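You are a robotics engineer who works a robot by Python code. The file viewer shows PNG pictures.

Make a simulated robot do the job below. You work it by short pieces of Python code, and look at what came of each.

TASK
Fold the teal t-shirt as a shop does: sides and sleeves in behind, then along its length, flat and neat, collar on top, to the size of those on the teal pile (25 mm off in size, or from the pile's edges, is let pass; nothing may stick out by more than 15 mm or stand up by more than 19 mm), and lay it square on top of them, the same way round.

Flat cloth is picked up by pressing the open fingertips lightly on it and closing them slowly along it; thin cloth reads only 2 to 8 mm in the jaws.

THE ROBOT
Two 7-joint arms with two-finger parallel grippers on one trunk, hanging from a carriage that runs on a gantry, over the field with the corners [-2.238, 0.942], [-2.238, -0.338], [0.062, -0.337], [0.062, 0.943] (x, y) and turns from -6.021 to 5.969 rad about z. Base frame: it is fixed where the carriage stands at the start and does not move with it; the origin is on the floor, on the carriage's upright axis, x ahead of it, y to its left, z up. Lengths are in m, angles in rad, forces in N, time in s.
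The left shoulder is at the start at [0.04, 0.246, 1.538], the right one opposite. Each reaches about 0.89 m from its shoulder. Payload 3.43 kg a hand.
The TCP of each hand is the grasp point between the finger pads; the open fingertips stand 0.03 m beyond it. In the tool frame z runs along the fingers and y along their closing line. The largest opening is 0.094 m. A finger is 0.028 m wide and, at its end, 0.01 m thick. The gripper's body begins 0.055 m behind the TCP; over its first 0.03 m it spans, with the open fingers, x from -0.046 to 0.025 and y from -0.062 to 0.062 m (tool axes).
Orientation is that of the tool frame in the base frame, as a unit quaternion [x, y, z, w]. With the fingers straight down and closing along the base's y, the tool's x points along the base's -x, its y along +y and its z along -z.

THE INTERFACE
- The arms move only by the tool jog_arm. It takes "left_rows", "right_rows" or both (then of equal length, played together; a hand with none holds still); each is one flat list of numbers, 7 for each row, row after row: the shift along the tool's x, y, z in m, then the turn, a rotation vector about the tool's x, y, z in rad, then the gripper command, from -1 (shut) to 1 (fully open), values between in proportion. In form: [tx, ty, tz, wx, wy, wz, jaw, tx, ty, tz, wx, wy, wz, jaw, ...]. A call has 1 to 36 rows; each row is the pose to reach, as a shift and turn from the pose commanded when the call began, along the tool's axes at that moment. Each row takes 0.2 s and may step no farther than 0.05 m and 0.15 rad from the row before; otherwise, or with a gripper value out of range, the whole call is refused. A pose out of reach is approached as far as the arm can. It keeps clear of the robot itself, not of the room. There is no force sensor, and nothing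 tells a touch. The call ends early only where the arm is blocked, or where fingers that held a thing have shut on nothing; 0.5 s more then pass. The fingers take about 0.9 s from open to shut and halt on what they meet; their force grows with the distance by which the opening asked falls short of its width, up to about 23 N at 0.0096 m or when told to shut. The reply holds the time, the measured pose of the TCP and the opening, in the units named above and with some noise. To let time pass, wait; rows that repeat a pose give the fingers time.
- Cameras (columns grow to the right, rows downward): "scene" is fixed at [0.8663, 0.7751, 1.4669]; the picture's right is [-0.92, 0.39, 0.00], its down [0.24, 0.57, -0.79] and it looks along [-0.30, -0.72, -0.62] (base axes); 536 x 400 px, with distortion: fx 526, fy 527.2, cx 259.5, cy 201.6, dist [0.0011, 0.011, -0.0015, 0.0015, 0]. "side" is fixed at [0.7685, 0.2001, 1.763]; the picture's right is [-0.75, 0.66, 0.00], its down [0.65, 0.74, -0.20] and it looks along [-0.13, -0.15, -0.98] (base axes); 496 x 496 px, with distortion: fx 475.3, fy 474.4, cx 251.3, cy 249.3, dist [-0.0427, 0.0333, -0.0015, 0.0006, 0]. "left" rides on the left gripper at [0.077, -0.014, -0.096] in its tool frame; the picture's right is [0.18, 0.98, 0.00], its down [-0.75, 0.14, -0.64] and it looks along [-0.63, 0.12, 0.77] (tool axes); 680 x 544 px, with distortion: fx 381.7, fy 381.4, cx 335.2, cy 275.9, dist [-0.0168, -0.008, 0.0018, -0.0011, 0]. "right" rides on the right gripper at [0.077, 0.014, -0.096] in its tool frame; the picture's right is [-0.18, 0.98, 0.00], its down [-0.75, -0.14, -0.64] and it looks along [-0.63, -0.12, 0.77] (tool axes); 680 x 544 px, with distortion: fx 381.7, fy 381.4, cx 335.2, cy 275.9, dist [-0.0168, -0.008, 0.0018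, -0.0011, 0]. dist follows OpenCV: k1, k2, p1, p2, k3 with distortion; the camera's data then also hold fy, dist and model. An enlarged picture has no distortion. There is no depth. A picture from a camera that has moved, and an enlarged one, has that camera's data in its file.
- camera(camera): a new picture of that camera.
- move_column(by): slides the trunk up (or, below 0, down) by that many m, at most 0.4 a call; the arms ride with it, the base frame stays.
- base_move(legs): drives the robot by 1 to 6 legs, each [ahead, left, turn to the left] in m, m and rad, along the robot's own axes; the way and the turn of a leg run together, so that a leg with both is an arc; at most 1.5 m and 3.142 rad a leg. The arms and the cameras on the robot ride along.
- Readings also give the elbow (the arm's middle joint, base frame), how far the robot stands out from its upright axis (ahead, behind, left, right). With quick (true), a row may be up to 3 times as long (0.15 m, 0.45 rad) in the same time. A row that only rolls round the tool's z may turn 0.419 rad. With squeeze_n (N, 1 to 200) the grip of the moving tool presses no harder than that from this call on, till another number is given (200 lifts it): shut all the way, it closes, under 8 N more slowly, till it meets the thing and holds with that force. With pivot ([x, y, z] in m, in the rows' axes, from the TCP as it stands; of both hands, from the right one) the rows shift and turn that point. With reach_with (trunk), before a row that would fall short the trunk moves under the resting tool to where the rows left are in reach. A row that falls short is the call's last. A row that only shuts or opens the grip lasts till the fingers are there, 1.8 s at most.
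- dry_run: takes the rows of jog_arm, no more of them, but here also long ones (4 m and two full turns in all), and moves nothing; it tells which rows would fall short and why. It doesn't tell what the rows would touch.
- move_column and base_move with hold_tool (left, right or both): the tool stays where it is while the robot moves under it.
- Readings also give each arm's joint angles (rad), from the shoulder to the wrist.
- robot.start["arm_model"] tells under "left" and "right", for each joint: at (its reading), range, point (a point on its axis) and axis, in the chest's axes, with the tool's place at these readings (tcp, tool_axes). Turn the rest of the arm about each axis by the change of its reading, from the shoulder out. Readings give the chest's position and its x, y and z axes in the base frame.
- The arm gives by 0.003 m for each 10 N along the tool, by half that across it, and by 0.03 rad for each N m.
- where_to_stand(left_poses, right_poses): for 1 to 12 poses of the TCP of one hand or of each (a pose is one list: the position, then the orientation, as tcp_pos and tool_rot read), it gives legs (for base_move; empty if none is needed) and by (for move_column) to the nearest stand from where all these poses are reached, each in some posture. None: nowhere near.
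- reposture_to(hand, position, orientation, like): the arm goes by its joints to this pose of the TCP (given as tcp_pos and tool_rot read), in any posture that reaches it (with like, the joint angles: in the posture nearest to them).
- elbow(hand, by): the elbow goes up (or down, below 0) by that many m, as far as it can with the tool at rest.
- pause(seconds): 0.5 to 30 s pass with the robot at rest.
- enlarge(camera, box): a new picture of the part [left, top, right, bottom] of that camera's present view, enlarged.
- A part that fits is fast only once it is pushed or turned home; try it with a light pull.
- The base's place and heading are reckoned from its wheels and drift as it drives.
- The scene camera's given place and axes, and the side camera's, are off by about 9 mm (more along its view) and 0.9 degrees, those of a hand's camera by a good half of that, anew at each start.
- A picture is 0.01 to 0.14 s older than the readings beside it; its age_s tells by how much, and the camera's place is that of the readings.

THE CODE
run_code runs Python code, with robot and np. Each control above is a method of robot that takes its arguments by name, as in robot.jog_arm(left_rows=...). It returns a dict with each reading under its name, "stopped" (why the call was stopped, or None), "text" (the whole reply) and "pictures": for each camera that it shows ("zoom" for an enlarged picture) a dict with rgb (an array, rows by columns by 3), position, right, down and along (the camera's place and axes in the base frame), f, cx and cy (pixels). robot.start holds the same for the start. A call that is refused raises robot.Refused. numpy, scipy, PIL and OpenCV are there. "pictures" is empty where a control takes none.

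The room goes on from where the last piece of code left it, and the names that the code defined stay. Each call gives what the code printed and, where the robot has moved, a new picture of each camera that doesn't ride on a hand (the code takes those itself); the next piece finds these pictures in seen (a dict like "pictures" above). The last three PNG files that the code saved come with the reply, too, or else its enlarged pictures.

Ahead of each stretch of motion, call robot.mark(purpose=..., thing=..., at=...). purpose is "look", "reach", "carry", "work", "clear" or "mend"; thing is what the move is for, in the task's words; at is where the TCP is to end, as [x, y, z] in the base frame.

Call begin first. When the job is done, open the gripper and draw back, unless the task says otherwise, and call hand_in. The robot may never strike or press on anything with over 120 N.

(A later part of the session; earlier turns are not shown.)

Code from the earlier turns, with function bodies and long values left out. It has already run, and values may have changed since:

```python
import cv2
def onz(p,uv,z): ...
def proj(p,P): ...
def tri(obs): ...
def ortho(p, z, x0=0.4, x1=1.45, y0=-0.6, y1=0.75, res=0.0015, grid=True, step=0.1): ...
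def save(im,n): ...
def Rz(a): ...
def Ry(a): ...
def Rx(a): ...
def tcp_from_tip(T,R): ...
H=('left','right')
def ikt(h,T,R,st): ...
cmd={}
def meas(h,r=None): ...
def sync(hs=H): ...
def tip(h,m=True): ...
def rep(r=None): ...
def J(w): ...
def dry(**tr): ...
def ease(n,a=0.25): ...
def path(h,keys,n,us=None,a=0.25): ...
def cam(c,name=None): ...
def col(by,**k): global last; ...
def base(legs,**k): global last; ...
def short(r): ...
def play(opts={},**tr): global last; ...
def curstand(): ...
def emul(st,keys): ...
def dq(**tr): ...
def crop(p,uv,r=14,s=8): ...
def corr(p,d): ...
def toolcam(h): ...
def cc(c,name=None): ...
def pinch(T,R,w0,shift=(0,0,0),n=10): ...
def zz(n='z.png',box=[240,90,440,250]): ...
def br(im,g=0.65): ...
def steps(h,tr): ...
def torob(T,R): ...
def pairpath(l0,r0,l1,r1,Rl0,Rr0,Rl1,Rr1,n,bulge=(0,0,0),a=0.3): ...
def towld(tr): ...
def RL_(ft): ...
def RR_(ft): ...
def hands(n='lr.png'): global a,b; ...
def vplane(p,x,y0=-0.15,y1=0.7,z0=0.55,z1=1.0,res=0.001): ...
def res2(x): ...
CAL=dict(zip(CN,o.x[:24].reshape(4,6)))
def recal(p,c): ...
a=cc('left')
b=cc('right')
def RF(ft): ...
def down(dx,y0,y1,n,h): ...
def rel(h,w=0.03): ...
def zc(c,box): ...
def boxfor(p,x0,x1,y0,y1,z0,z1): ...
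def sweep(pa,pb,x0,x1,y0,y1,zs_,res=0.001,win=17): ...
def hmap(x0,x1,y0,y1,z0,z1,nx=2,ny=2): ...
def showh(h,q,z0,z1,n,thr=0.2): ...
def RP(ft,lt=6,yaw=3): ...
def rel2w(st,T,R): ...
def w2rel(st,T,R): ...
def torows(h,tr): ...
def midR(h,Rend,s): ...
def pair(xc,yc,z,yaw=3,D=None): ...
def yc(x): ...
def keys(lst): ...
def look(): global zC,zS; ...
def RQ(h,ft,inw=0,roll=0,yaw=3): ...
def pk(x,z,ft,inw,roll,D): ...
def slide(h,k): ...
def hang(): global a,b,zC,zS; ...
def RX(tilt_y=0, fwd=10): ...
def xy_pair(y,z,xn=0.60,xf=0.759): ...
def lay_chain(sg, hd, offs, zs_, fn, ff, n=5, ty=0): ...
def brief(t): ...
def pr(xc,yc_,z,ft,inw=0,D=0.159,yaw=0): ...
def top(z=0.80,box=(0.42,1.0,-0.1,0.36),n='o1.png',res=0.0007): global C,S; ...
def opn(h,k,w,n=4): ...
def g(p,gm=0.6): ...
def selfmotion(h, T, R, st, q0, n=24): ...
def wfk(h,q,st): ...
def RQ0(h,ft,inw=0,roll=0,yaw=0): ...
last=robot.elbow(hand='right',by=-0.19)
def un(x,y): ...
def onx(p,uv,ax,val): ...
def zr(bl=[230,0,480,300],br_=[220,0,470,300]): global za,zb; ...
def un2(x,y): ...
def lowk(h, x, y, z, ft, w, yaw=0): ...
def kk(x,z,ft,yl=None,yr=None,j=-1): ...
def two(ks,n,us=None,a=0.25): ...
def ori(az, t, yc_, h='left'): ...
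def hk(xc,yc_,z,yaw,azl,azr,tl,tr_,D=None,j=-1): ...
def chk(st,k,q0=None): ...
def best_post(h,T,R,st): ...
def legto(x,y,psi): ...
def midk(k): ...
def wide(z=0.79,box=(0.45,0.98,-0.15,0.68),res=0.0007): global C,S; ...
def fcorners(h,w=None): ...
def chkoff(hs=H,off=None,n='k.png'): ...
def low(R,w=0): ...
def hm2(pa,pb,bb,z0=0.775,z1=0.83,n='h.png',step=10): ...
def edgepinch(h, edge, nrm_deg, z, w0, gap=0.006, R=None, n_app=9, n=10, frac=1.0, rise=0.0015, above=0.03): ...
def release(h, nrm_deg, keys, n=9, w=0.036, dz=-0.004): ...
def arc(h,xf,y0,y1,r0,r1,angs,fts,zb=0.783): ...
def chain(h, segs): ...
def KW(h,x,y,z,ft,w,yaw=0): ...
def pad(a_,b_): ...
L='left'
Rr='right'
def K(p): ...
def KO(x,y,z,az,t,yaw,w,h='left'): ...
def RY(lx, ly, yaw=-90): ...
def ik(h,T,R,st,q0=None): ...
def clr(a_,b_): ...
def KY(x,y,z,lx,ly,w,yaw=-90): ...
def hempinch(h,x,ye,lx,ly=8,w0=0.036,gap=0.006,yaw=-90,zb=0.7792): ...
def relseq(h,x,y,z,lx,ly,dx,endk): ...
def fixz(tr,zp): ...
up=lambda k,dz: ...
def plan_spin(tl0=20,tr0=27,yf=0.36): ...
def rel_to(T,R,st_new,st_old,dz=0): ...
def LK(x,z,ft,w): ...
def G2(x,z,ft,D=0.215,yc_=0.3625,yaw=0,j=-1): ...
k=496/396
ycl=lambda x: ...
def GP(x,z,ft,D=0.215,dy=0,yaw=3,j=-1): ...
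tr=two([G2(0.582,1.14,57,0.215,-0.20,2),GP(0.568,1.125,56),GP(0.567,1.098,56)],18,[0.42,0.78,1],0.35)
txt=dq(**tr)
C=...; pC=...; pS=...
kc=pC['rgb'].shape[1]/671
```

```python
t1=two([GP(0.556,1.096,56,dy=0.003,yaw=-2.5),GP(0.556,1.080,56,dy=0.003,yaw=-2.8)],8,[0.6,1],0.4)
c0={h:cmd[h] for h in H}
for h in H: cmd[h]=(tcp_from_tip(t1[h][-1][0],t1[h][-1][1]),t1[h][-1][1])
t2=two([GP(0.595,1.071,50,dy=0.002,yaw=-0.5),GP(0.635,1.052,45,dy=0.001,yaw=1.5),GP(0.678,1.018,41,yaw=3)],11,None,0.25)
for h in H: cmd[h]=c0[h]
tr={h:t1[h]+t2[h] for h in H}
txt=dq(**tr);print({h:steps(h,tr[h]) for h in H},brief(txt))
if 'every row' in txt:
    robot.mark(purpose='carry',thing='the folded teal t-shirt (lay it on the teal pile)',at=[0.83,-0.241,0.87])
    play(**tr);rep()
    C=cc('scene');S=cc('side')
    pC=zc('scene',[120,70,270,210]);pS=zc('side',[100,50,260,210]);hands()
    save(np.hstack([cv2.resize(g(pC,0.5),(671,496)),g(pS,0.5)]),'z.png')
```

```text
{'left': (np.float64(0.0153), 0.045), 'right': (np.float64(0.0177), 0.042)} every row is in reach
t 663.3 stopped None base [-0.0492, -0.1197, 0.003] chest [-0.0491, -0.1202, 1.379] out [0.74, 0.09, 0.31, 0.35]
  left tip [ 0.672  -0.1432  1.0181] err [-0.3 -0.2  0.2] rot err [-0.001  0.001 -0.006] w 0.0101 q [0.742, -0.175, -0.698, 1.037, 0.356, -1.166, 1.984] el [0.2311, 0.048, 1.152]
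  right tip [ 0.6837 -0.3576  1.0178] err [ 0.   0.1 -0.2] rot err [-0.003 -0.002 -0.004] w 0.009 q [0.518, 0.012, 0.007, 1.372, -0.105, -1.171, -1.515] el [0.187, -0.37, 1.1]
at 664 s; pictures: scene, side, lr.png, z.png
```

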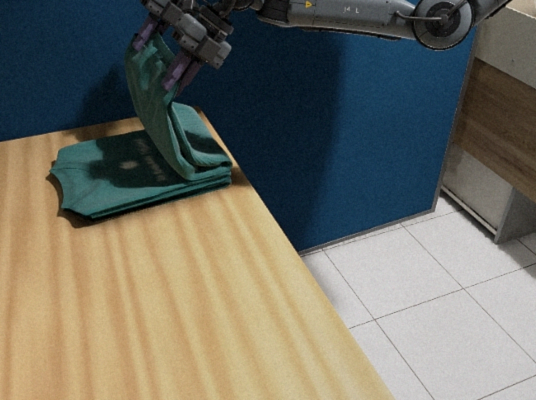

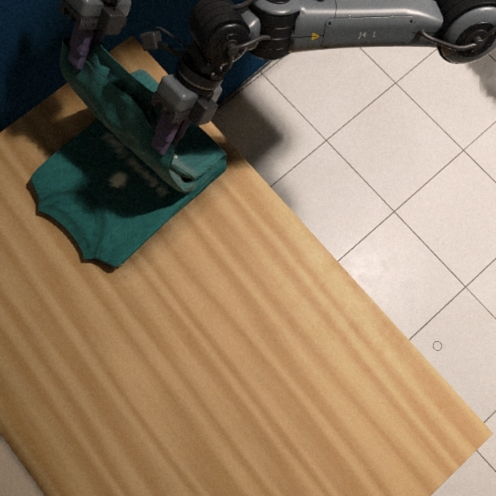

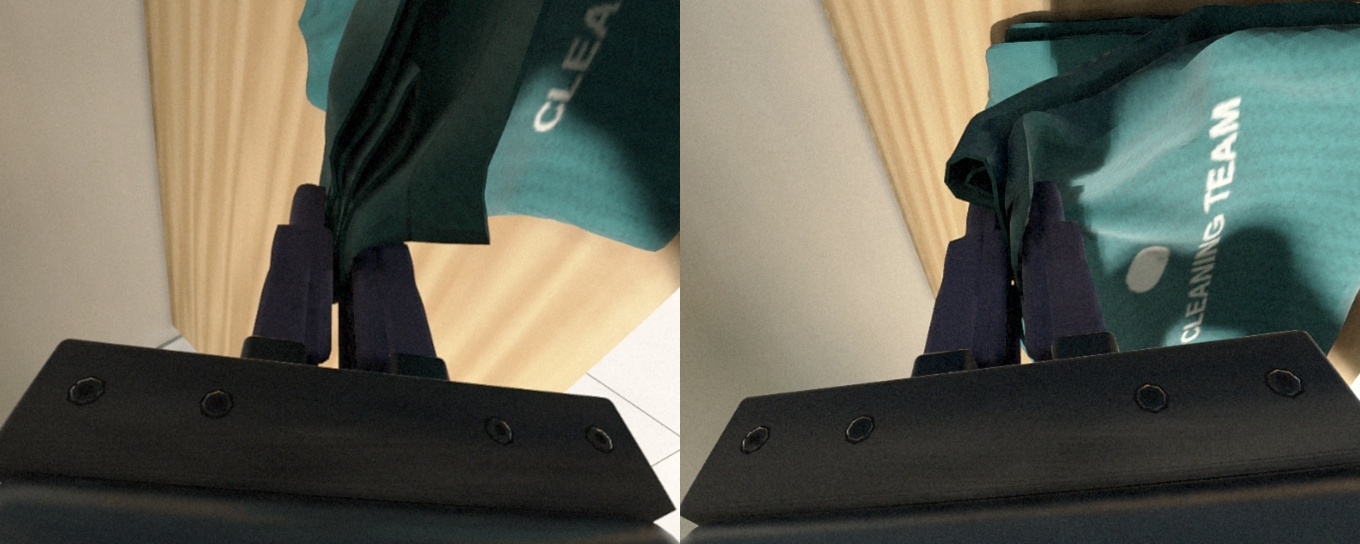

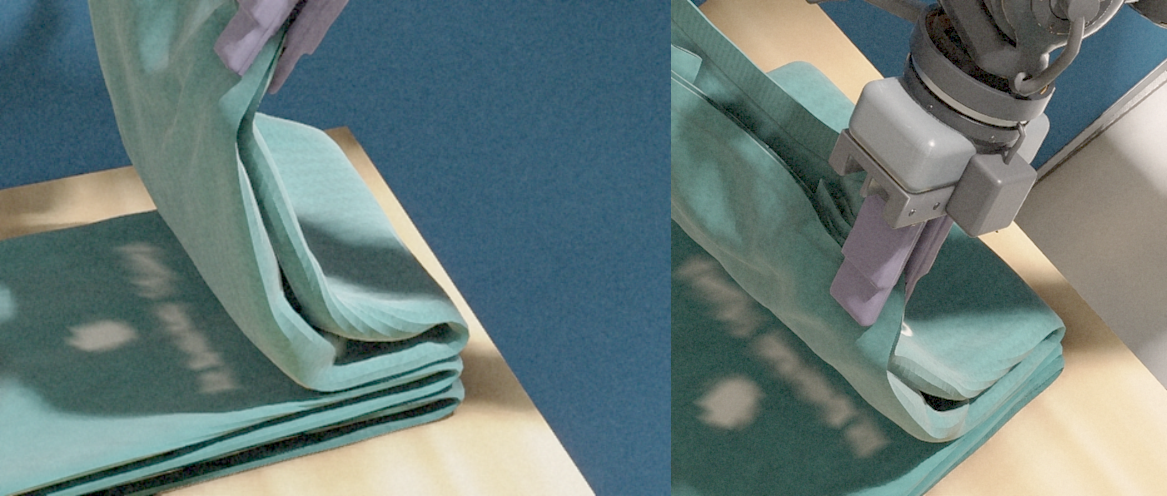

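```python
print('L corner',tri([(pC,(467*kc,331*kc)),(pS,(1063-671,326))]))
print('R corner',tri([(pC,(320*kc,129*kc)),(pS,(800-671,62))]))
print('L side lower bend',tri([(pC,(320*kc,391*kc)),(pS,(935-671,441))]))
ql0=np.array(last['left_joint angles']);qr0=np.array(last['right_joint angles'])
for ch in (1.379,1.28,1.2,1.14):
  for yb,psi in ((-0.14,0),(-0.2,0),(-0.22,0.03),(-0.18,-0.05)):
    st=(0.058,yb,psi,ch);s=str(st)
    for x,z,ft in ((0.678,1.018,41),(0.76,0.935,32),(0.845,0.845,12),(0.845,0.845,18),(0.845,0.845,24),(0.90,0.86,35)):
        k=GP(x,z,ft);ql,ml,sl=ik(L,k[L][0],k[L][1],st,ql0);qr,mr,sr=ik(Rr,k[Rr][0],k[Rr][1],st,qr0);s+=' | %.2f %.2f'%(ml,mr)
    print(s)
```

```text
L corner (array([ 0.55603008, -0.12778729,  0.83246626]), [7.051383952511278e-06, 7.051383952454136e-06])
R corner (array([ 0.57145186, -0.38996459,  0.84559666]), [0.0006626840188623754, 0.0006626840188624493])
L side lower bend (array([ 0.66146715, -0.12477562,  0.81611227]), [0.00995140003841372, 0.009951400038413778])
(0.058, -0.14, 0, 1.379) | 0.54 0.60 | 0.35 0.60 | -3.33 -2.38 | -2.90 -1.88 | -2.51 -1.40 | -3.53 -2.44
(0.058, -0.2, 0, 1.379) | 0.59 0.60 | 0.46 0.60 | -2.73 -2.56 | -2.27 -2.07 | -1.84 -1.60 | -2.85 -2.66
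(0.058, -0.22, 0.03, 1.379) | 0.58 0.60 | 0.46 0.60 | -2.83 -2.41 | -2.36 -1.92 | -1.93 -1.44 | -2.97 -2.48
(0.058, -0.18, -0.05, 1.379) | 0.58 0.60 | 0.47 0.60 | -2.49 -2.90 | -2.03 -2.42 | -1.60 -1.96 | -2.57 -3.07
(0.058, -0.14, 0, 1.28) | 0.36 0.43 | 0.34 0.57 | -1.95 -1.04 | -1.46 -0.46 | -0.98 0.15 | -1.78 -0.66
(0.058, -0.2, 0, 1.28) | 0.37 0.44 | 0.42 0.54 | -1.37 -1.21 | -0.84 -0.64 | -0.32 -0.07 | -1.10 -0.87
(0.058, -0.22, 0.03, 1.28) | 0.39 0.43 | 0.42 0.55 | -1.46 -1.07 | -0.92 -0.50 | -0.40 0.09 | -1.19 -0.70
(0.058, -0.18, -0.05, 1.28) | 0.35 0.42 | 0.43 0.54 | -1.15 -1.52 | -0.62 -0.96 | -0.10 -0.40 | -0.83 -1.26
(0.058, -0.14, 0, 1.2) | 0.21 0.25 | 0.28 0.40 | -1.28 -0.39 | -0.75 0.29 | -0.24 0.47 | -0.88 0.29
(0.058, -0.2, 0, 1.2) | 0.20 0.25 | 0.34 0.38 | -0.71 -0.55 | -0.14 0.07 | 0.24 0.38 | -0.20 0.04
(0.058, -0.22, 0.03, 1.2) | 0.22 0.24 | 0.33 0.37 | -0.79 -0.42 | -0.22 0.24 | 0.22 0.41 | -0.29 0.24
(0.058, -0.18, -0.05, 1.2) | 0.18 0.27 | 0.37 0.38 | -0.50 -0.84 | 0.08 -0.25 | 0.30 0.30 | 0.05 -0.33
(0.058, -0.14, 0, 1.14) | 0.10 0.11 | 0.24 0.29 | -0.99 -0.11 | -0.45 0.40 | 0.07 0.50 | -0.47 0.44
(0.058, -0.2, 0, 1.14) | 0.09 0.12 | 0.29 0.30 | -0.42 -0.27 | 0.13 0.31 | 0.28 0.41 | 0.18 0.34
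(0.058, -0.22, 0.03, 1.14) | 0.10 0.11 | 0.31 0.29 | -0.50 -0.14 | 0.07 0.33 | 0.26 0.43 | 0.11 0.38
(0.058, -0.18, -0.05, 1.14) | 0.06 0.14 | 0.27 0.33 | -0.22 -0.55 | 0.23 0.07 | 0.31 0.35 | 0.28 0.10
at 664 s; pictures: none, as the robot has not moved
```

```python
def foldview(n='z.png'):
    global C,S,pC,pS
    C=cc('scene');S=cc('side')
    pC=zc('scene',[120,70,270,210]);pS=zc('side',[100,50,260,210])
    A=g(pC,0.5).copy();B=g(pS,0.5).copy()
    ref=np.array([[0.563,-0.120,0.832],[0.567,-0.255,0.84],[0.571,-0.392,0.845]])
    for im,p in ((A,pC),(B,pS)):
        for uv in proj(p,ref): cv2.drawMarker(im,tuple(uv.round().astype(int)),(255,0,0),cv2.MARKER_CROSS,9,1)
    save(np.hstack([cv2.resize(A,(671,496)),B]),n)
tr=two([GP(0.728,1.010,38,yaw=2.3)],7)
txt=dq(**tr);print({h:steps(h,tr[h]) for h in H},brief(txt))
if 'every row' in txt:
    play(**tr);rep();foldview()
```

```text
{'left': (np.float64(0.0096), 0.01), 'right': (np.float64(0.0092), 0.01)} every row is in reach
t 665.7 stopped None base [-0.0492, -0.1197, 0.003] chest [-0.049, -0.1203, 1.379] out [0.79, 0.09, 0.32, 0.35]
  left tip [ 0.7233 -0.1402  1.0102] err [-0.5 -0.2  0.2] rot err [-0.003 -0.004  0.001] w 0.0101 q [0.942, -0.288, -0.525, 0.614, 0.216, -0.998, 2.005] el [0.265, 0.016, 1.213]
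  right tip [ 0.7318 -0.3543  1.0099] err [-0.7  0.4 -0.2] rot err [ 0.001 -0.007  0.004] w 0.009 q [0.707, 0.016, -0.016, 1.065, -0.093, -1.1, -1.506] el [0.236, -0.3701, 1.142]
at 666 s; pictures: scene, side, z.png
```

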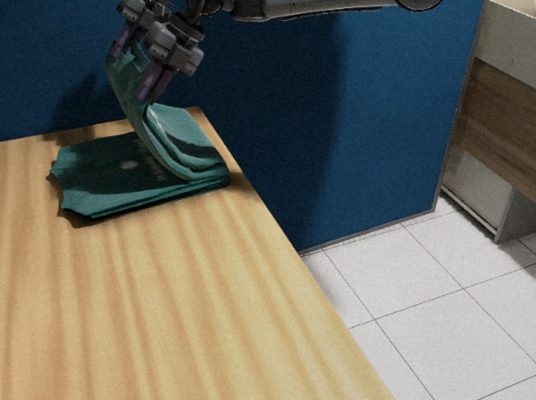

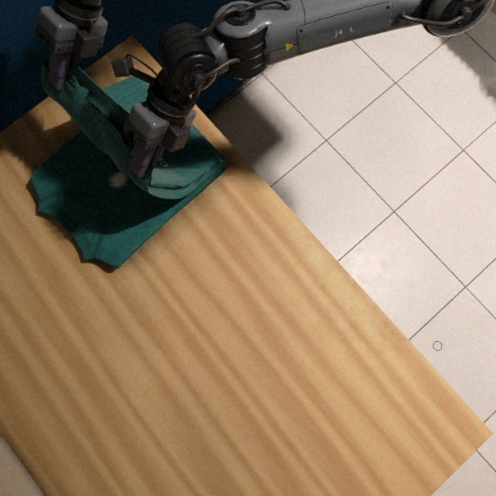

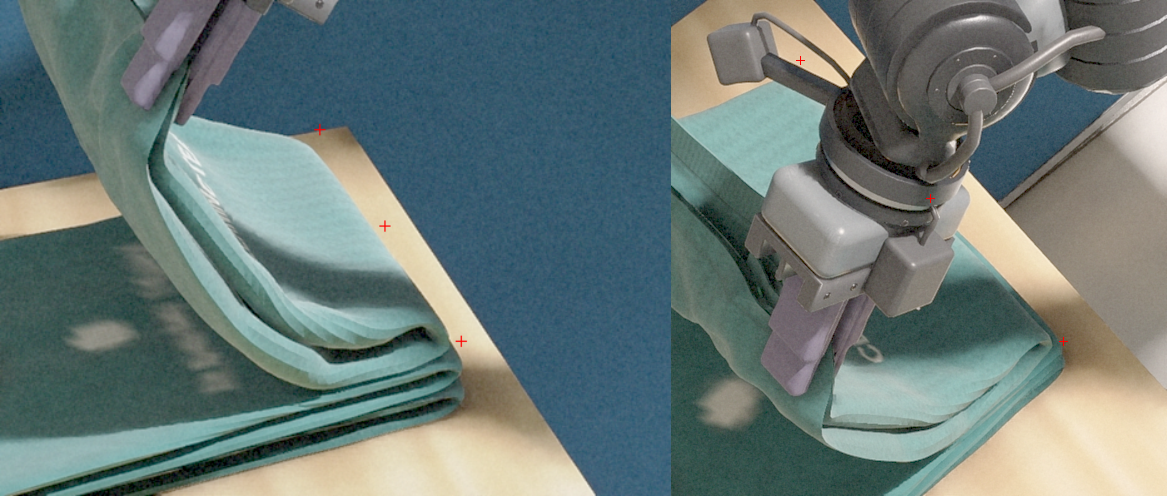

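```python
print('L corner',tri([(pC,(446*kc,337*kc)),(pS,(1049-671,340))]))
print('R corner',tri([(pC,(303*kc,142*kc)),(pS,(778-671,82))]))
print('pile corner top',tri([(pC,(458*kc,364*kc)),(pS,(1061-671,350))]))
print('mid (scene)',[onz(pC,[(372*kc,228*kc)],z).round(3).tolist() for z in (0.825,0.835)])
```

```text
L corner (array([ 0.56987783, -0.1263173 ,  0.83248419]), [0.000234871268979068, 0.00023487126897899112])
R corner (array([ 0.58724568, -0.39312044,  0.83644434]), [0.004082277544133711, 0.0040822775441338634])
pile corner top (array([ 0.56438247, -0.12174916,  0.81411314]), [0.00021991809217574424, 0.00021991809217570356])
mid (scene) [[[0.569, -0.279, 0.825]], [[0.573, -0.263, 0.835]]]
at 666 s; pictures: none, as the robot has not moved
```

```python
robot.mark(purpose='carry',thing='the folded teal t-shirt (lay it on the teal pile)',at=[0.845,-0.24,0.875])
col(-0.035)
base([legto(0.056,-0.19,-0.02)],hold_tool='both');rep()
tr=two([GP(0.75,0.955,35,yaw=2.6),GP(0.782,0.925,32,yaw=3)],7)
txt=dq(**tr);print({h:steps(h,tr[h]) for h in H},brief(txt))
if 'every row' in txt:
    play(**tr);rep()
foldview();hands()
```

```text
col None
base None
t 670.9 stopped None base [0.0571, -0.1915, -0.022] chest [0.0551, -0.1891, 1.345] out [0.69, 0.09, 0.32, 0.3]
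  left tip [ 0.7219 -0.1383  0.974 ] err [0. 0. 0.] rot err [0. 0. 0.] w 0.0101 q [0.531, 0.031, -0.635, 1.45, 0.354, -1.333, 1.909] el [0.293, 0.045, 1.065]
  right tip [ 0.7315 -0.3528  0.9751] err [0. 0. 0.] rot err [0. 0. 0.] w 0.009 q [0.419, 0.005, -0.241, 1.532, 0.056, -1.285, -1.431] el [0.256, -0.434, 1.048]
{'left': (np.float64(0.0135), 0.023), 'right': (np.float64(0.0138), 0.024)} every row is in reach
t 673.0 stopped None base [0.0571, -0.1915, -0.022] chest [0.0554, -0.1892, 1.345] out [0.75, 0.09, 0.31, 0.31]
  left tip [ 0.7767 -0.1373  0.9253] err [ 0.3 -0.4  0.3] rot err [-0.    -0.    -0.001] w 0.0101 q [0.668, -0.117, -0.456, 1.028, 0.236, -1.187, 1.878] el [0.329, -0.001, 1.1]
  right tip [ 0.788  -0.3513  0.9253] err [0.2 0.2 0.3] rot err [ 0.    -0.005  0.004] w 0.009 q [0.625, -0.049, -0.185, 1.098, -0.003, -1.159, -1.442] el [0.314, -0.418, 1.089]
at 673 s; pictures: scene, side, z.png, lr.png
```

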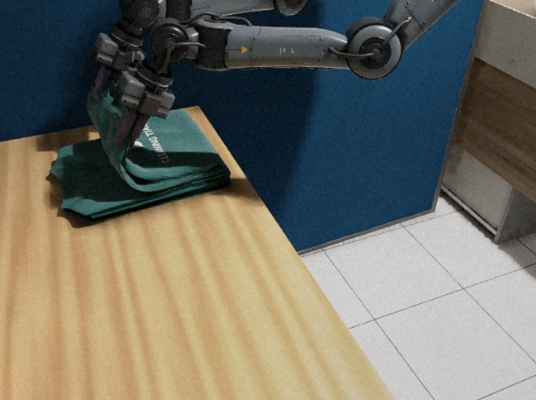

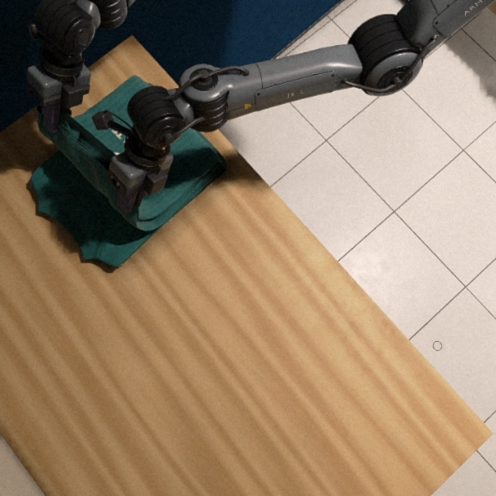

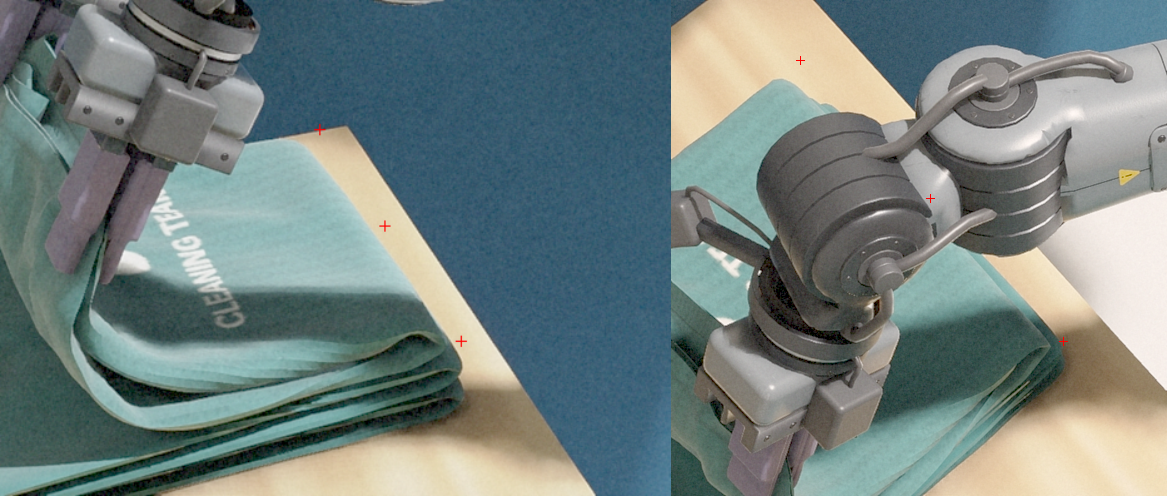

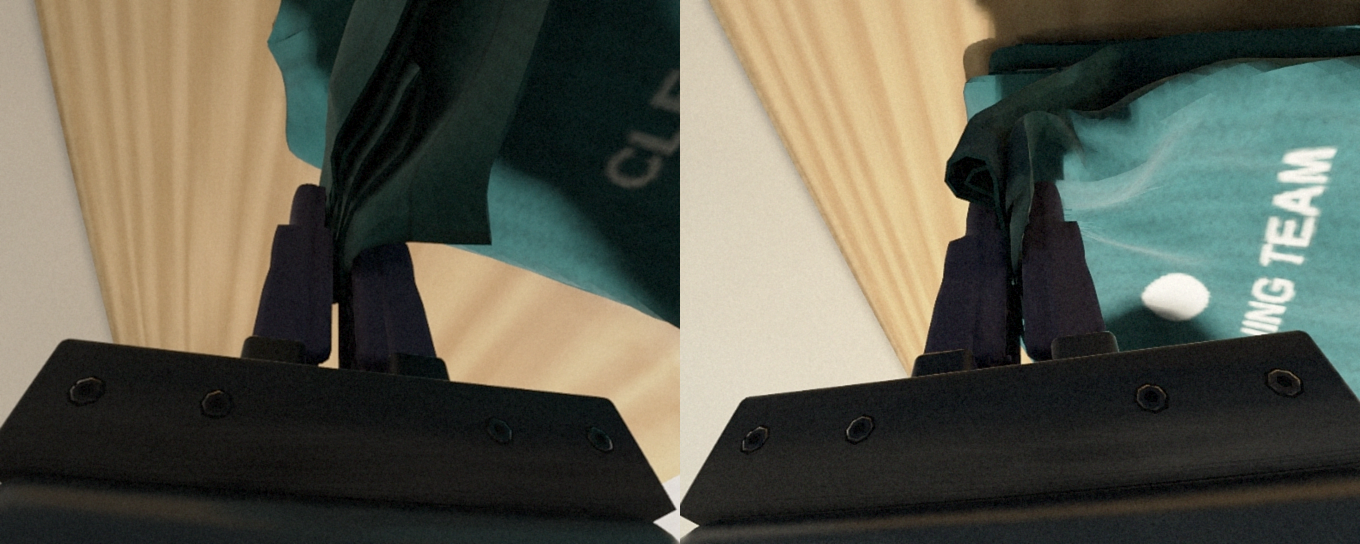

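```python
col(-0.185,hold_tool='both');rep()
def NK(x,z,ft,w,D=0.215,dy=0.0):
    # keys for both hands given by the tip of the near pad
    l,r=pair(x,ycl(x)+dy,z,3,D)
    return {h:lowk(h,p[0],p[1],p[2],ft,w,3) for h,p in ((L,l),(Rr,r))}
for ft in (20,23,26,29):
    tr=two([GP(0.822,0.885,ft+4,dy=0.001),GP(0.848,0.855,ft+1,dy=0.002),GP(0.855,0.843,ft,dy=0.002)],9)
    txt=dq(**tr);print(ft,brief(txt))
    if 'every row' in txt: break
FTF=ft
```

```text
col None
t 676.5 stopped None base [0.0572, -0.1916, -0.022] chest [0.0554, -0.1893, 1.162] out [0.75, 0.09, 0.31, 0.31]
  left tip [ 0.7764 -0.1377  0.9265] err [0. 0. 0.] rot err [0. 0. 0.] w 0.0101 q [0.845, -0.098, -0.454, 1.285, 0.246, -1.602, 1.845] el [0.369, 0.004, 0.96]
  right tip [ 0.7884 -0.3522  0.9264] err [0. 0. 0.] rot err [0. 0. 0.] w 0.009 q [0.791, -0.073, -0.136, 1.34, -0.049, -1.571, -1.436] el [0.353, -0.412, 0.947]
20 left hand : row 8, 9 (row 8: the arm is stretched; short by 0.004 m and 0.0 rad; the  | right hand : row 8, 9 (row 8: the arm is stretched; short by 0.003 m and 0.0 rad; the
23 every row is in reach
at 677 s; pictures: scene, side
```

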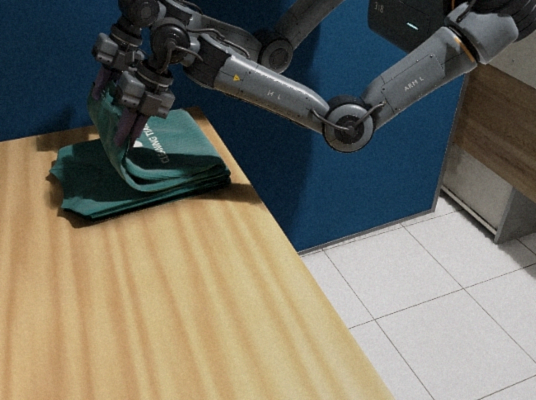

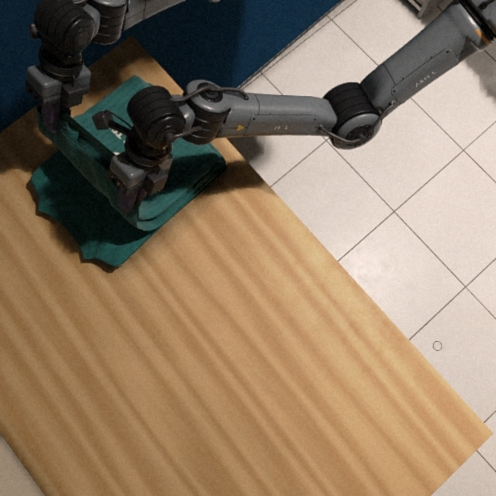

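```python
tr=two([GP(0.816,0.884,27,dy=0.001),GP(0.839,0.858,23.5,dy=0.002),GP(0.846,0.846,22,dy=0.002)],9)
txt=dq(**tr);print({h:steps(h,tr[h]) for h in H},brief(txt))
if 'every row' in txt:
    play(**tr);rep()
    C=cc('scene');S=cc('side');pC=zc('scene',[30,70,260,240]);save(cv2.resize(g(pC,0.5),None,fx=1.9,fy=1.9),'c.png');hands()
```

```text
{'left': (np.float64(0.0149), 0.026), 'right': (np.float64(0.0148), 0.025)} every row is in reach
t 679.4 stopped None base [0.0572, -0.1916, -0.022] chest [0.0555, -0.1892, 1.162] out [0.81, 0.09, 0.32, 0.31]
  left tip [ 0.8404 -0.1308  0.8451] err [-0.1  0.2 -0.9] rot err [ 0.005 -0.003 -0.001] w 0.0101 q [1.15, -0.23, -0.22, 0.475, 0.136, -1.274, 1.822] el [0.411, -0.034, 1.056]
  right tip [ 0.8506 -0.3457  0.8451] err [-0.8  0.1 -0.8] rot err [-0.     0.007  0.001] w 0.009 q [1.145, -0.115, -0.101, 0.504, -0.049, -1.276, -1.438] el [0.411, -0.4, 1.052]
at 680 s; pictures: scene, side, c.png, lr.png
```

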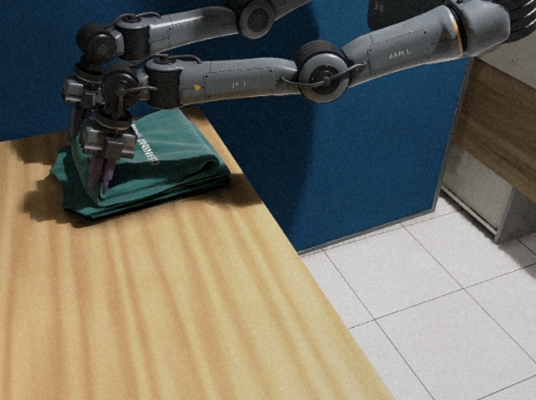

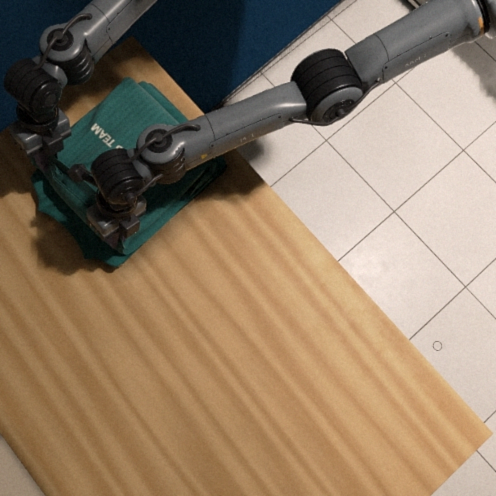

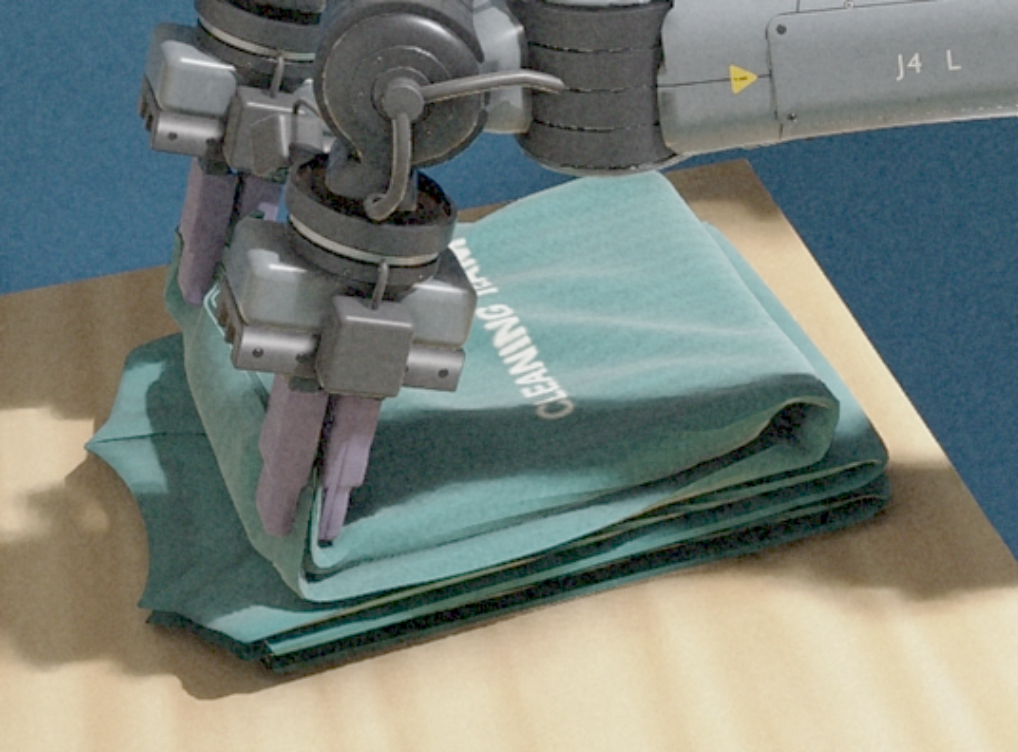

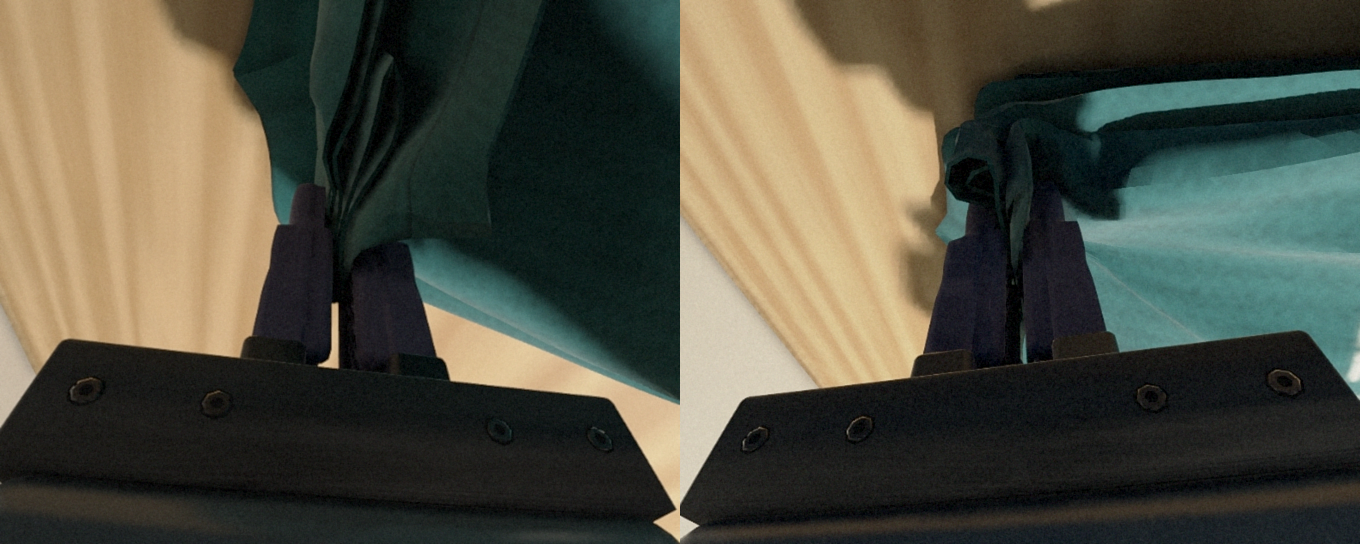

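```python
for nm,uv,y in (('L loop extreme',(838,410),-0.128),('L loop bottom',(822,462),-0.126),('L loop top',(805,398),-0.13),('R loop',(660,174),-0.39),('hem half bend',(305,598),-0.108),('pile corner',(886,458),-0.122)):
    print(nm,onx(pC,(uv[0]/1.9,uv[1]/1.9),1,y).round(3))
pS=zc('side',[90,50,250,210]);save(g(pS,0.5),'z.png')
```

```text
L loop extreme [ 0.585 -0.128  0.841]
L loop bottom [ 0.595 -0.126  0.815]
L loop top [ 0.6   -0.13   0.851]
R loop [ 0.601 -0.39   0.844]
hem half bend [ 0.845 -0.108  0.817]
pile corner [ 0.563 -0.122  0.812]
at 680 s; pictures: z.png
```

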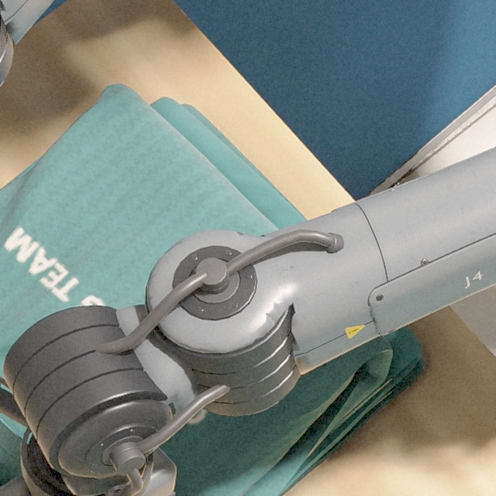

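```python
Sp=corr(robot.start['pictures']['side'],CAL['side'])
A=br(ortho(Sp,0.815,0.52,0.96,-0.44,-0.06,0.0006,step=0.05),0.55)
pS=zc('side',[20,50,250,280]);pC=zc('scene',[30,70,260,240])
B=br(ortho(pS,0.842,0.52,0.96,-0.44,-0.06,0.0006,step=0.05),0.55)
save(np.hstack([A,B]),'o1.png')
save(br(ortho(pC,0.842,0.52,0.96,-0.44,-0.06,0.0006,step=0.05),0.55),'c.png')
```

```text
at 680 s; pictures: o1.png, c.png
```

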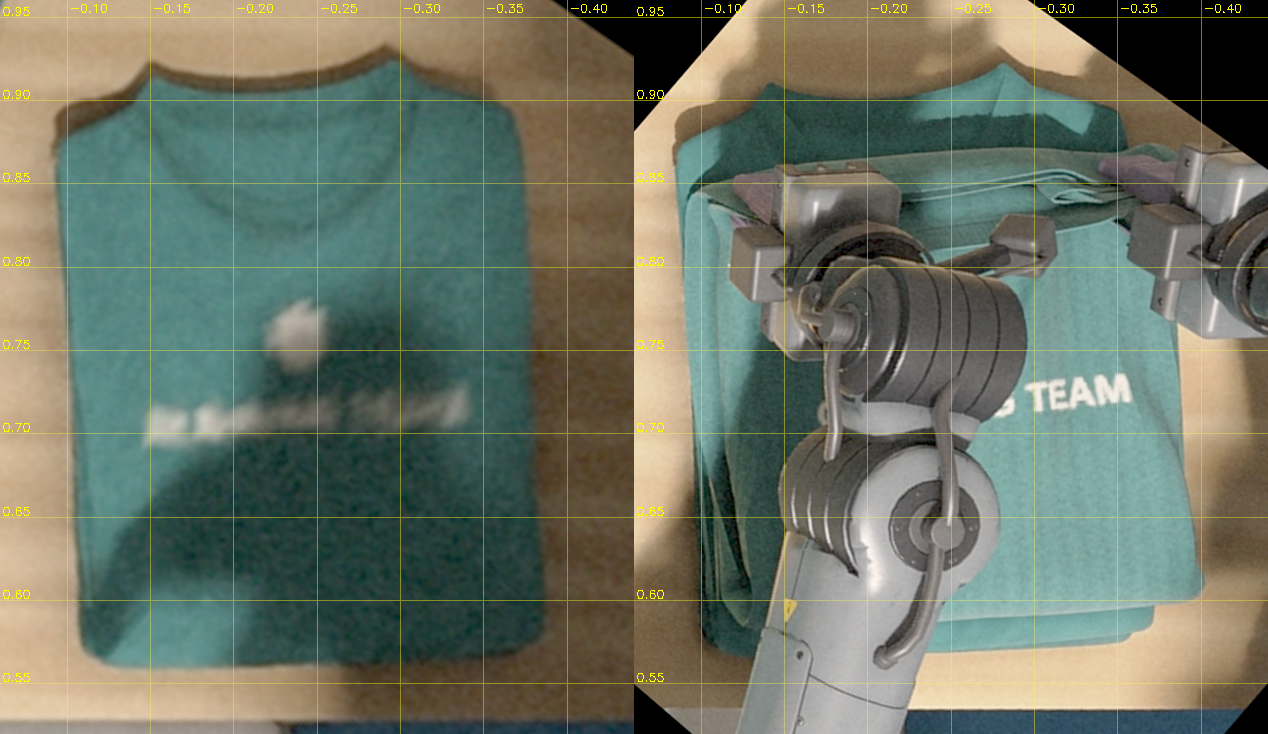

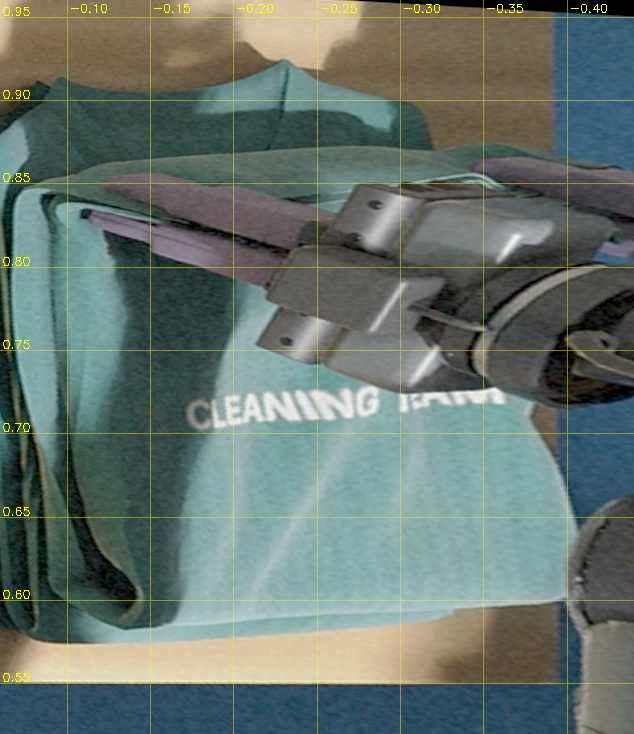

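```python
robot.mark(purpose='mend',thing='the folded teal t-shirt (fold too far in on the pile)',at=[0.50,-0.257,1.11])
tr=two([GP(0.815,0.880,27,dy=0.002),GP(0.772,0.922,33,dy=0.002),GP(0.722,0.972,42,dy=0.002)],11)
txt=dq(**tr);print({h:steps(h,tr[h]) for h in H},brief(txt))
if 'every row' in txt and play(**tr):
    col(0.205,hold_tool='both')
    base([legto(-0.047,-0.125,0.0)],hold_tool='both');rep()
    tr=two([GP(0.66,1.03,47,dy=0.003,yaw=2.5),GP(0.60,1.08,53,dy=0.004,yaw=0.5),GP(0.555,1.108,57,dy=0.005,yaw=-1.5),GP(0.527,1.108,58,dy=0.007,yaw=-2.8)],18,None,0.35)
    txt=dq(**tr);print({h:steps(h,tr[h]) for h in H},brief(txt))
    if 'every row' in txt: play(**tr);rep()
foldview()
```

```text
{'left': (np.float64(0.0208), 0.045), 'right': (np.float64(0.0208), 0.045)} every row is in reach
col None
base None
t 689.3 stopped None base [-0.0497, -0.1246, 0.002] chest [-0.0487, -0.1235, 1.3657] out [0.79, 0.09, 0.32, 0.34]
  left tip [ 0.717  -0.1378  0.9709] err [0. 0. 0.] rot err [0. 0. 0.] w 0.0101 q [0.871, -0.246, -0.627, 0.667, 0.243, -0.937, 2.079] el [0.255, 0.023, 1.176]
  right tip [ 0.7283 -0.3528  0.9714] err [0. 0. 0.] rot err [0. 0. 0.] w 0.0086 q [0.648, 0.044, -0.065, 1.072, -0.124, -0.986, -1.429] el [0.221, -0.381, 1.115]
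{'left': (np.float64(0.0193), 0.029), 'right': (np.float64(0.0211), 0.028)} every row is in reach
t 693.7 stopped None base [-0.0498, -0.1245, 0.002] chest [-0.0489, -0.1234, 1.3656] out [0.59, 0.09, 0.37, 0.42]
  left tip [ 0.5322 -0.1445  1.1075] err [-0.   0.1 -0.5] rot err [0.001 0.001 0.003] w 0.0097 q [0.887, 0.271, -1.415, 1.836, 0.869, -1.473, 2.094] el [0.253, 0.184, 1.158]
  right tip [ 0.5213 -0.3593  1.1076] err [-0.4  0.1 -0.4] rot err [-0.003  0.    -0.001] w 0.009 q [0.073, 0.342, -0.26, 2.206, 0.185, -1.241, -1.293] el [0.046, -0.475, 1.047]
at 694 s; pictures: scene, side, z.png
```

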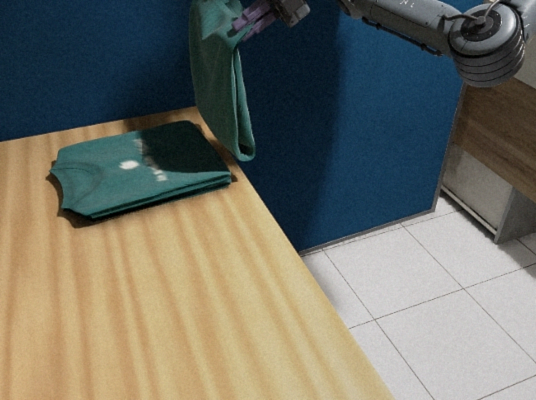

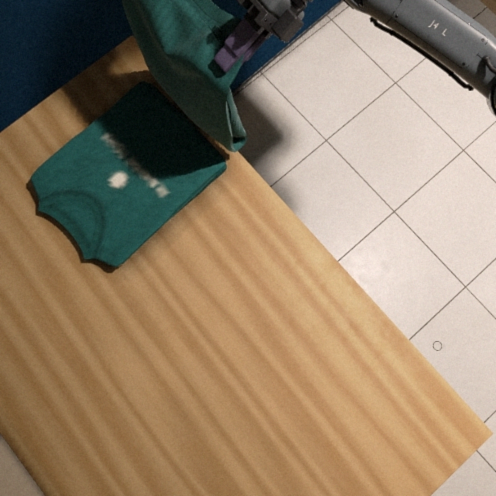

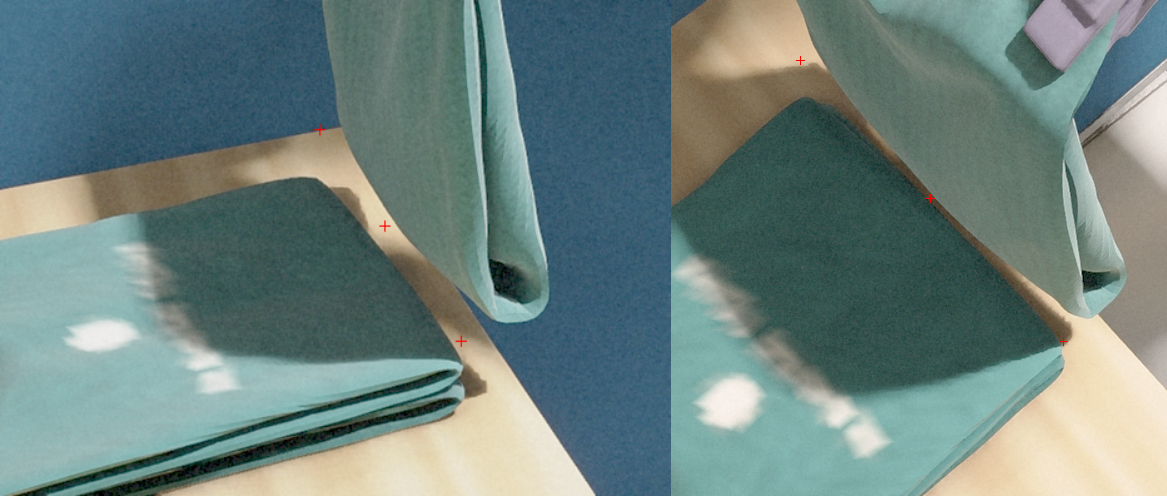

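```python
print('L front kink',tri([(pC,(498*kc,320*kc)),(pS,(1083-671,316))]))
print('L rear',tri([(pC,(547*kc,300*kc)),(pS,(1126-671,280))]))
print('R front kink',tri([(pC,(339*kc,116*kc)),(pS,(812-671,42))]))
print('mid',[onz(pS,[(930-671,198)],z).round(3).tolist() for z in (0.83,0.85,0.9)],[onz(pC,[(400*kc,228*kc)],z).round(3).tolist() for z in (0.83,0.84,0.85)])
```

```text
L front kink (array([ 0.54061358, -0.12136834,  0.8400467 ]), [0.0023771859657715443, 0.0023771859657717286])
L rear (array([ 0.50651443, -0.11998357,  0.84766811]), [4.900133299410826e-05, 4.900133299399895e-05])
R front kink (array([ 0.55667127, -0.39263745,  0.85158961]), [0.0010586212405163465, 0.0010586212405161446])
mid [[[0.565, -0.26, 0.83]], [[0.569, -0.25, 0.85]], [[0.58, -0.226, 0.9]]] [[[0.554, -0.264, 0.83]], [[0.559, -0.248, 0.84]], [[0.564, -0.231, 0.85]]]
at 694 s; pictures: none, as the robot has not moved
```

```python
rep()
foldview()
```

```text
t 693.7 stopped None base [-0.0498, -0.1245, 0.002] chest [-0.0489, -0.1234, 1.3656] out [0.59, 0.09, 0.37, 0.42]
  left tip [ 0.5322 -0.1445  1.1075] err [-0.   0.1 -0.5] rot err [0.001 0.001 0.003] w 0.0097 q [0.887, 0.271, -1.415, 1.836, 0.869, -1.473, 2.094] el [0.253, 0.184, 1.158]
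  right tip [ 0.5213 -0.3593  1.1076] err [-0.4  0.1 -0.4] rot err [-0.003  0.    -0.001] w 0.009 q [0.073, 0.342, -0.26, 2.206, 0.185, -1.241, -1.293] el [0.046, -0.475, 1.047]
at 695 s; pictures: z.png
```

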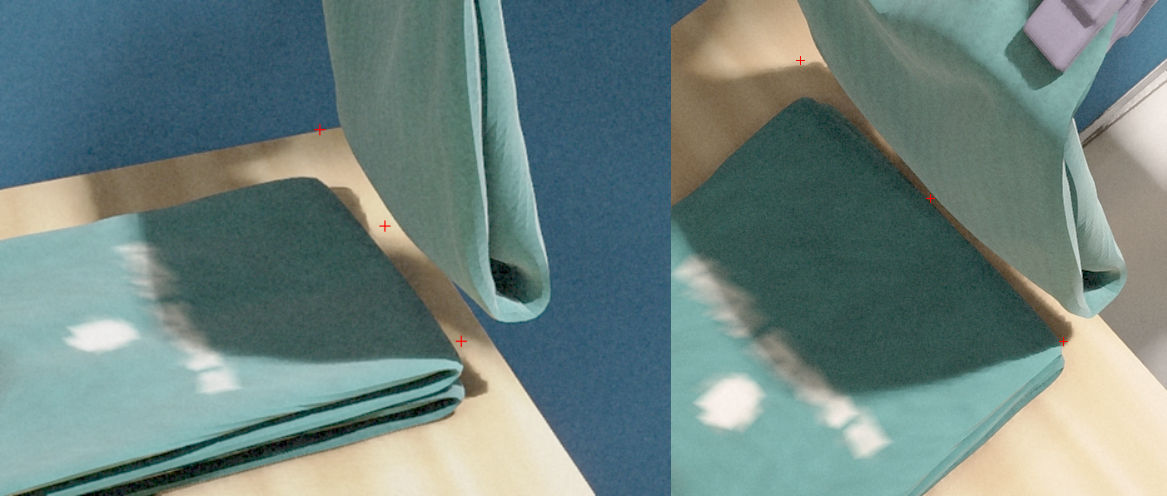

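```python
ks=[GP(0.539,1.080,57,dy=0.006,yaw=-1.5),GP(0.572,1.068,51,dy=0.005,yaw=0.5),GP(0.612,1.048,46,dy=0.004,yaw=2),GP(0.650,1.016,41,dy=0.004,yaw=3)]
tr=two(ks,15)
print([steps(h,tr[h]) for h in H]); t=dq(**tr); print(brief(t))
for i in range(15): print(i,((tr[L][i][0]+tr[Rr][i][0])/2).round(3))
```

```text
[(np.float64(0.0147), 0.045), (np.float64(0.0159), 0.041)]
every row is in reach
0 [ 0.527 -0.252  1.105]
1 [ 0.529 -0.252  1.098]
2 [ 0.533 -0.252  1.088]
3 [ 0.54  -0.252  1.079]
4 [ 0.552 -0.252  1.074]
5 [ 0.566 -0.252  1.07 ]
6 [ 0.579 -0.251  1.065]
7 [ 0.591 -0.251  1.059]
8 [ 0.603 -0.25   1.053]
9 [ 0.615 -0.25   1.046]
10 [ 0.626 -0.249  1.038]
11 [ 0.636 -0.249  1.03 ]
12 [ 0.644 -0.248  1.022]
13 [ 0.648 -0.248  1.018]
14 [ 0.65  -0.248  1.016]
at 695 s; pictures: scene, side
```

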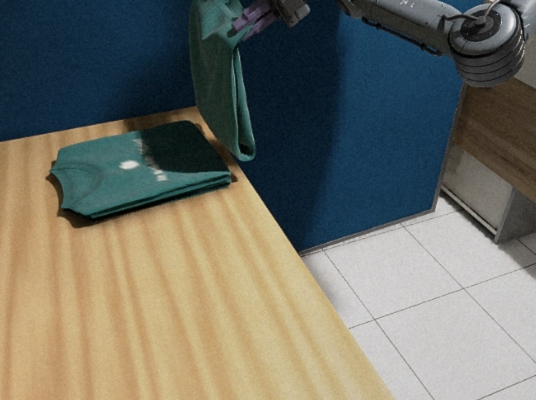

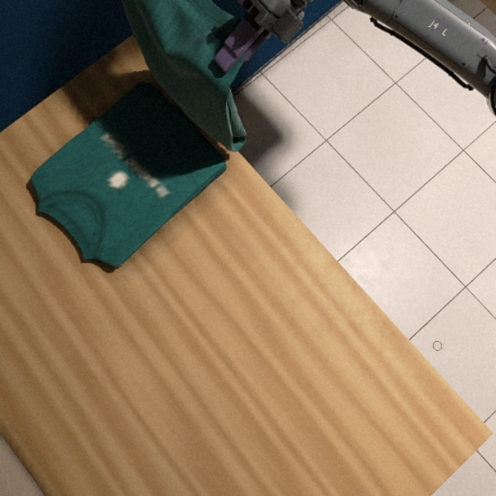

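```python
robot.mark(purpose='carry',thing='folded teal t-shirt, its fold onto the near edge of the pile',at=[0.63,-0.248,1.04])
play(**tr);rep();foldview()
```

```text
t 698.2 stopped None base [-0.0498, -0.1245, 0.002] chest [-0.049, -0.1234, 1.3659] out [0.72, 0.09, 0.31, 0.34]
  left tip [ 0.644  -0.1396  1.0154] err [-0.3  0.7 -0.5] rot err [0.005 0.003 0.002] w 0.0097 q [0.684, -0.119, -0.759, 1.208, 0.456, -1.264, 1.934] el [0.219, 0.062, 1.122]
  right tip [ 0.6552 -0.3549  1.0155] err [-0.5  0.2 -0.5] rot err [ 0.005 -0.004 -0.002] w 0.009 q [0.447, 0.04, -0.009, 1.515, -0.216, -1.236, -1.379] el [0.166, -0.382, 1.074]
at 699 s; pictures: scene, side, z.png
```

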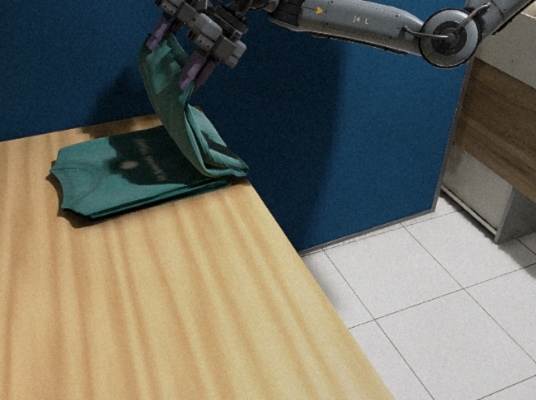

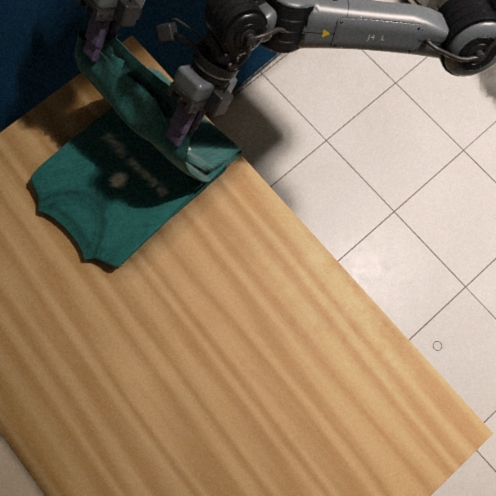

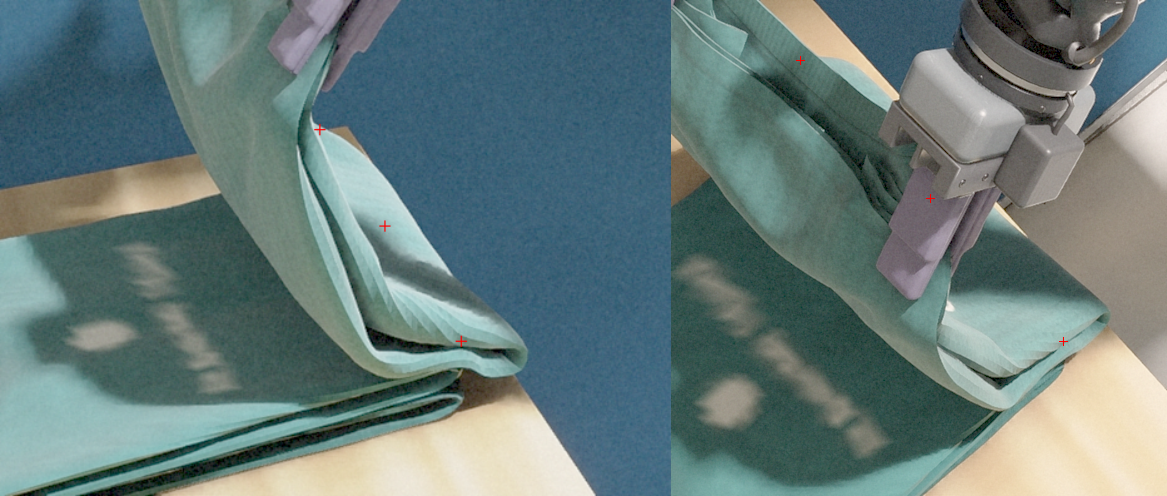

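```python
print(kc, pC['rgb'].shape,pS['rgb'].shape)
def T2(uc,us): 
    return tri([pC,pS],[np.array(uc)*kc,np.array(us)-[671,0]])
for uc,us in (((526,355),(1109,319)),((510,376),(1100,333)),((462,372),(1063,352))):
    try: print(T2(uc,us))
    except Exception as e: print(e)
print(onx(pC,np.array([526,355])*kc,1,-0.115))
print(onz(pC,[np.array([345,135])*kc,np.array([385,178])*kc,np.array([430,240])*kc],0.835))
hands()
```

```text
0.7988077496274217 (396, 536, 3) (496, 496, 3)
tri() takes 1 positional argument but 2 were given
tri() takes 1 positional argument but 2 were given
tri() takes 1 positional argument but 2 were given
[ 0.52254594 -0.115       0.81435064]
[[ 0.55176031 -0.39444606  0.835     ]
 [ 0.54468651 -0.32393095  0.835     ]
 [ 0.5430414  -0.23407672  0.835     ]]
at 699 s; pictures: lr.png
```

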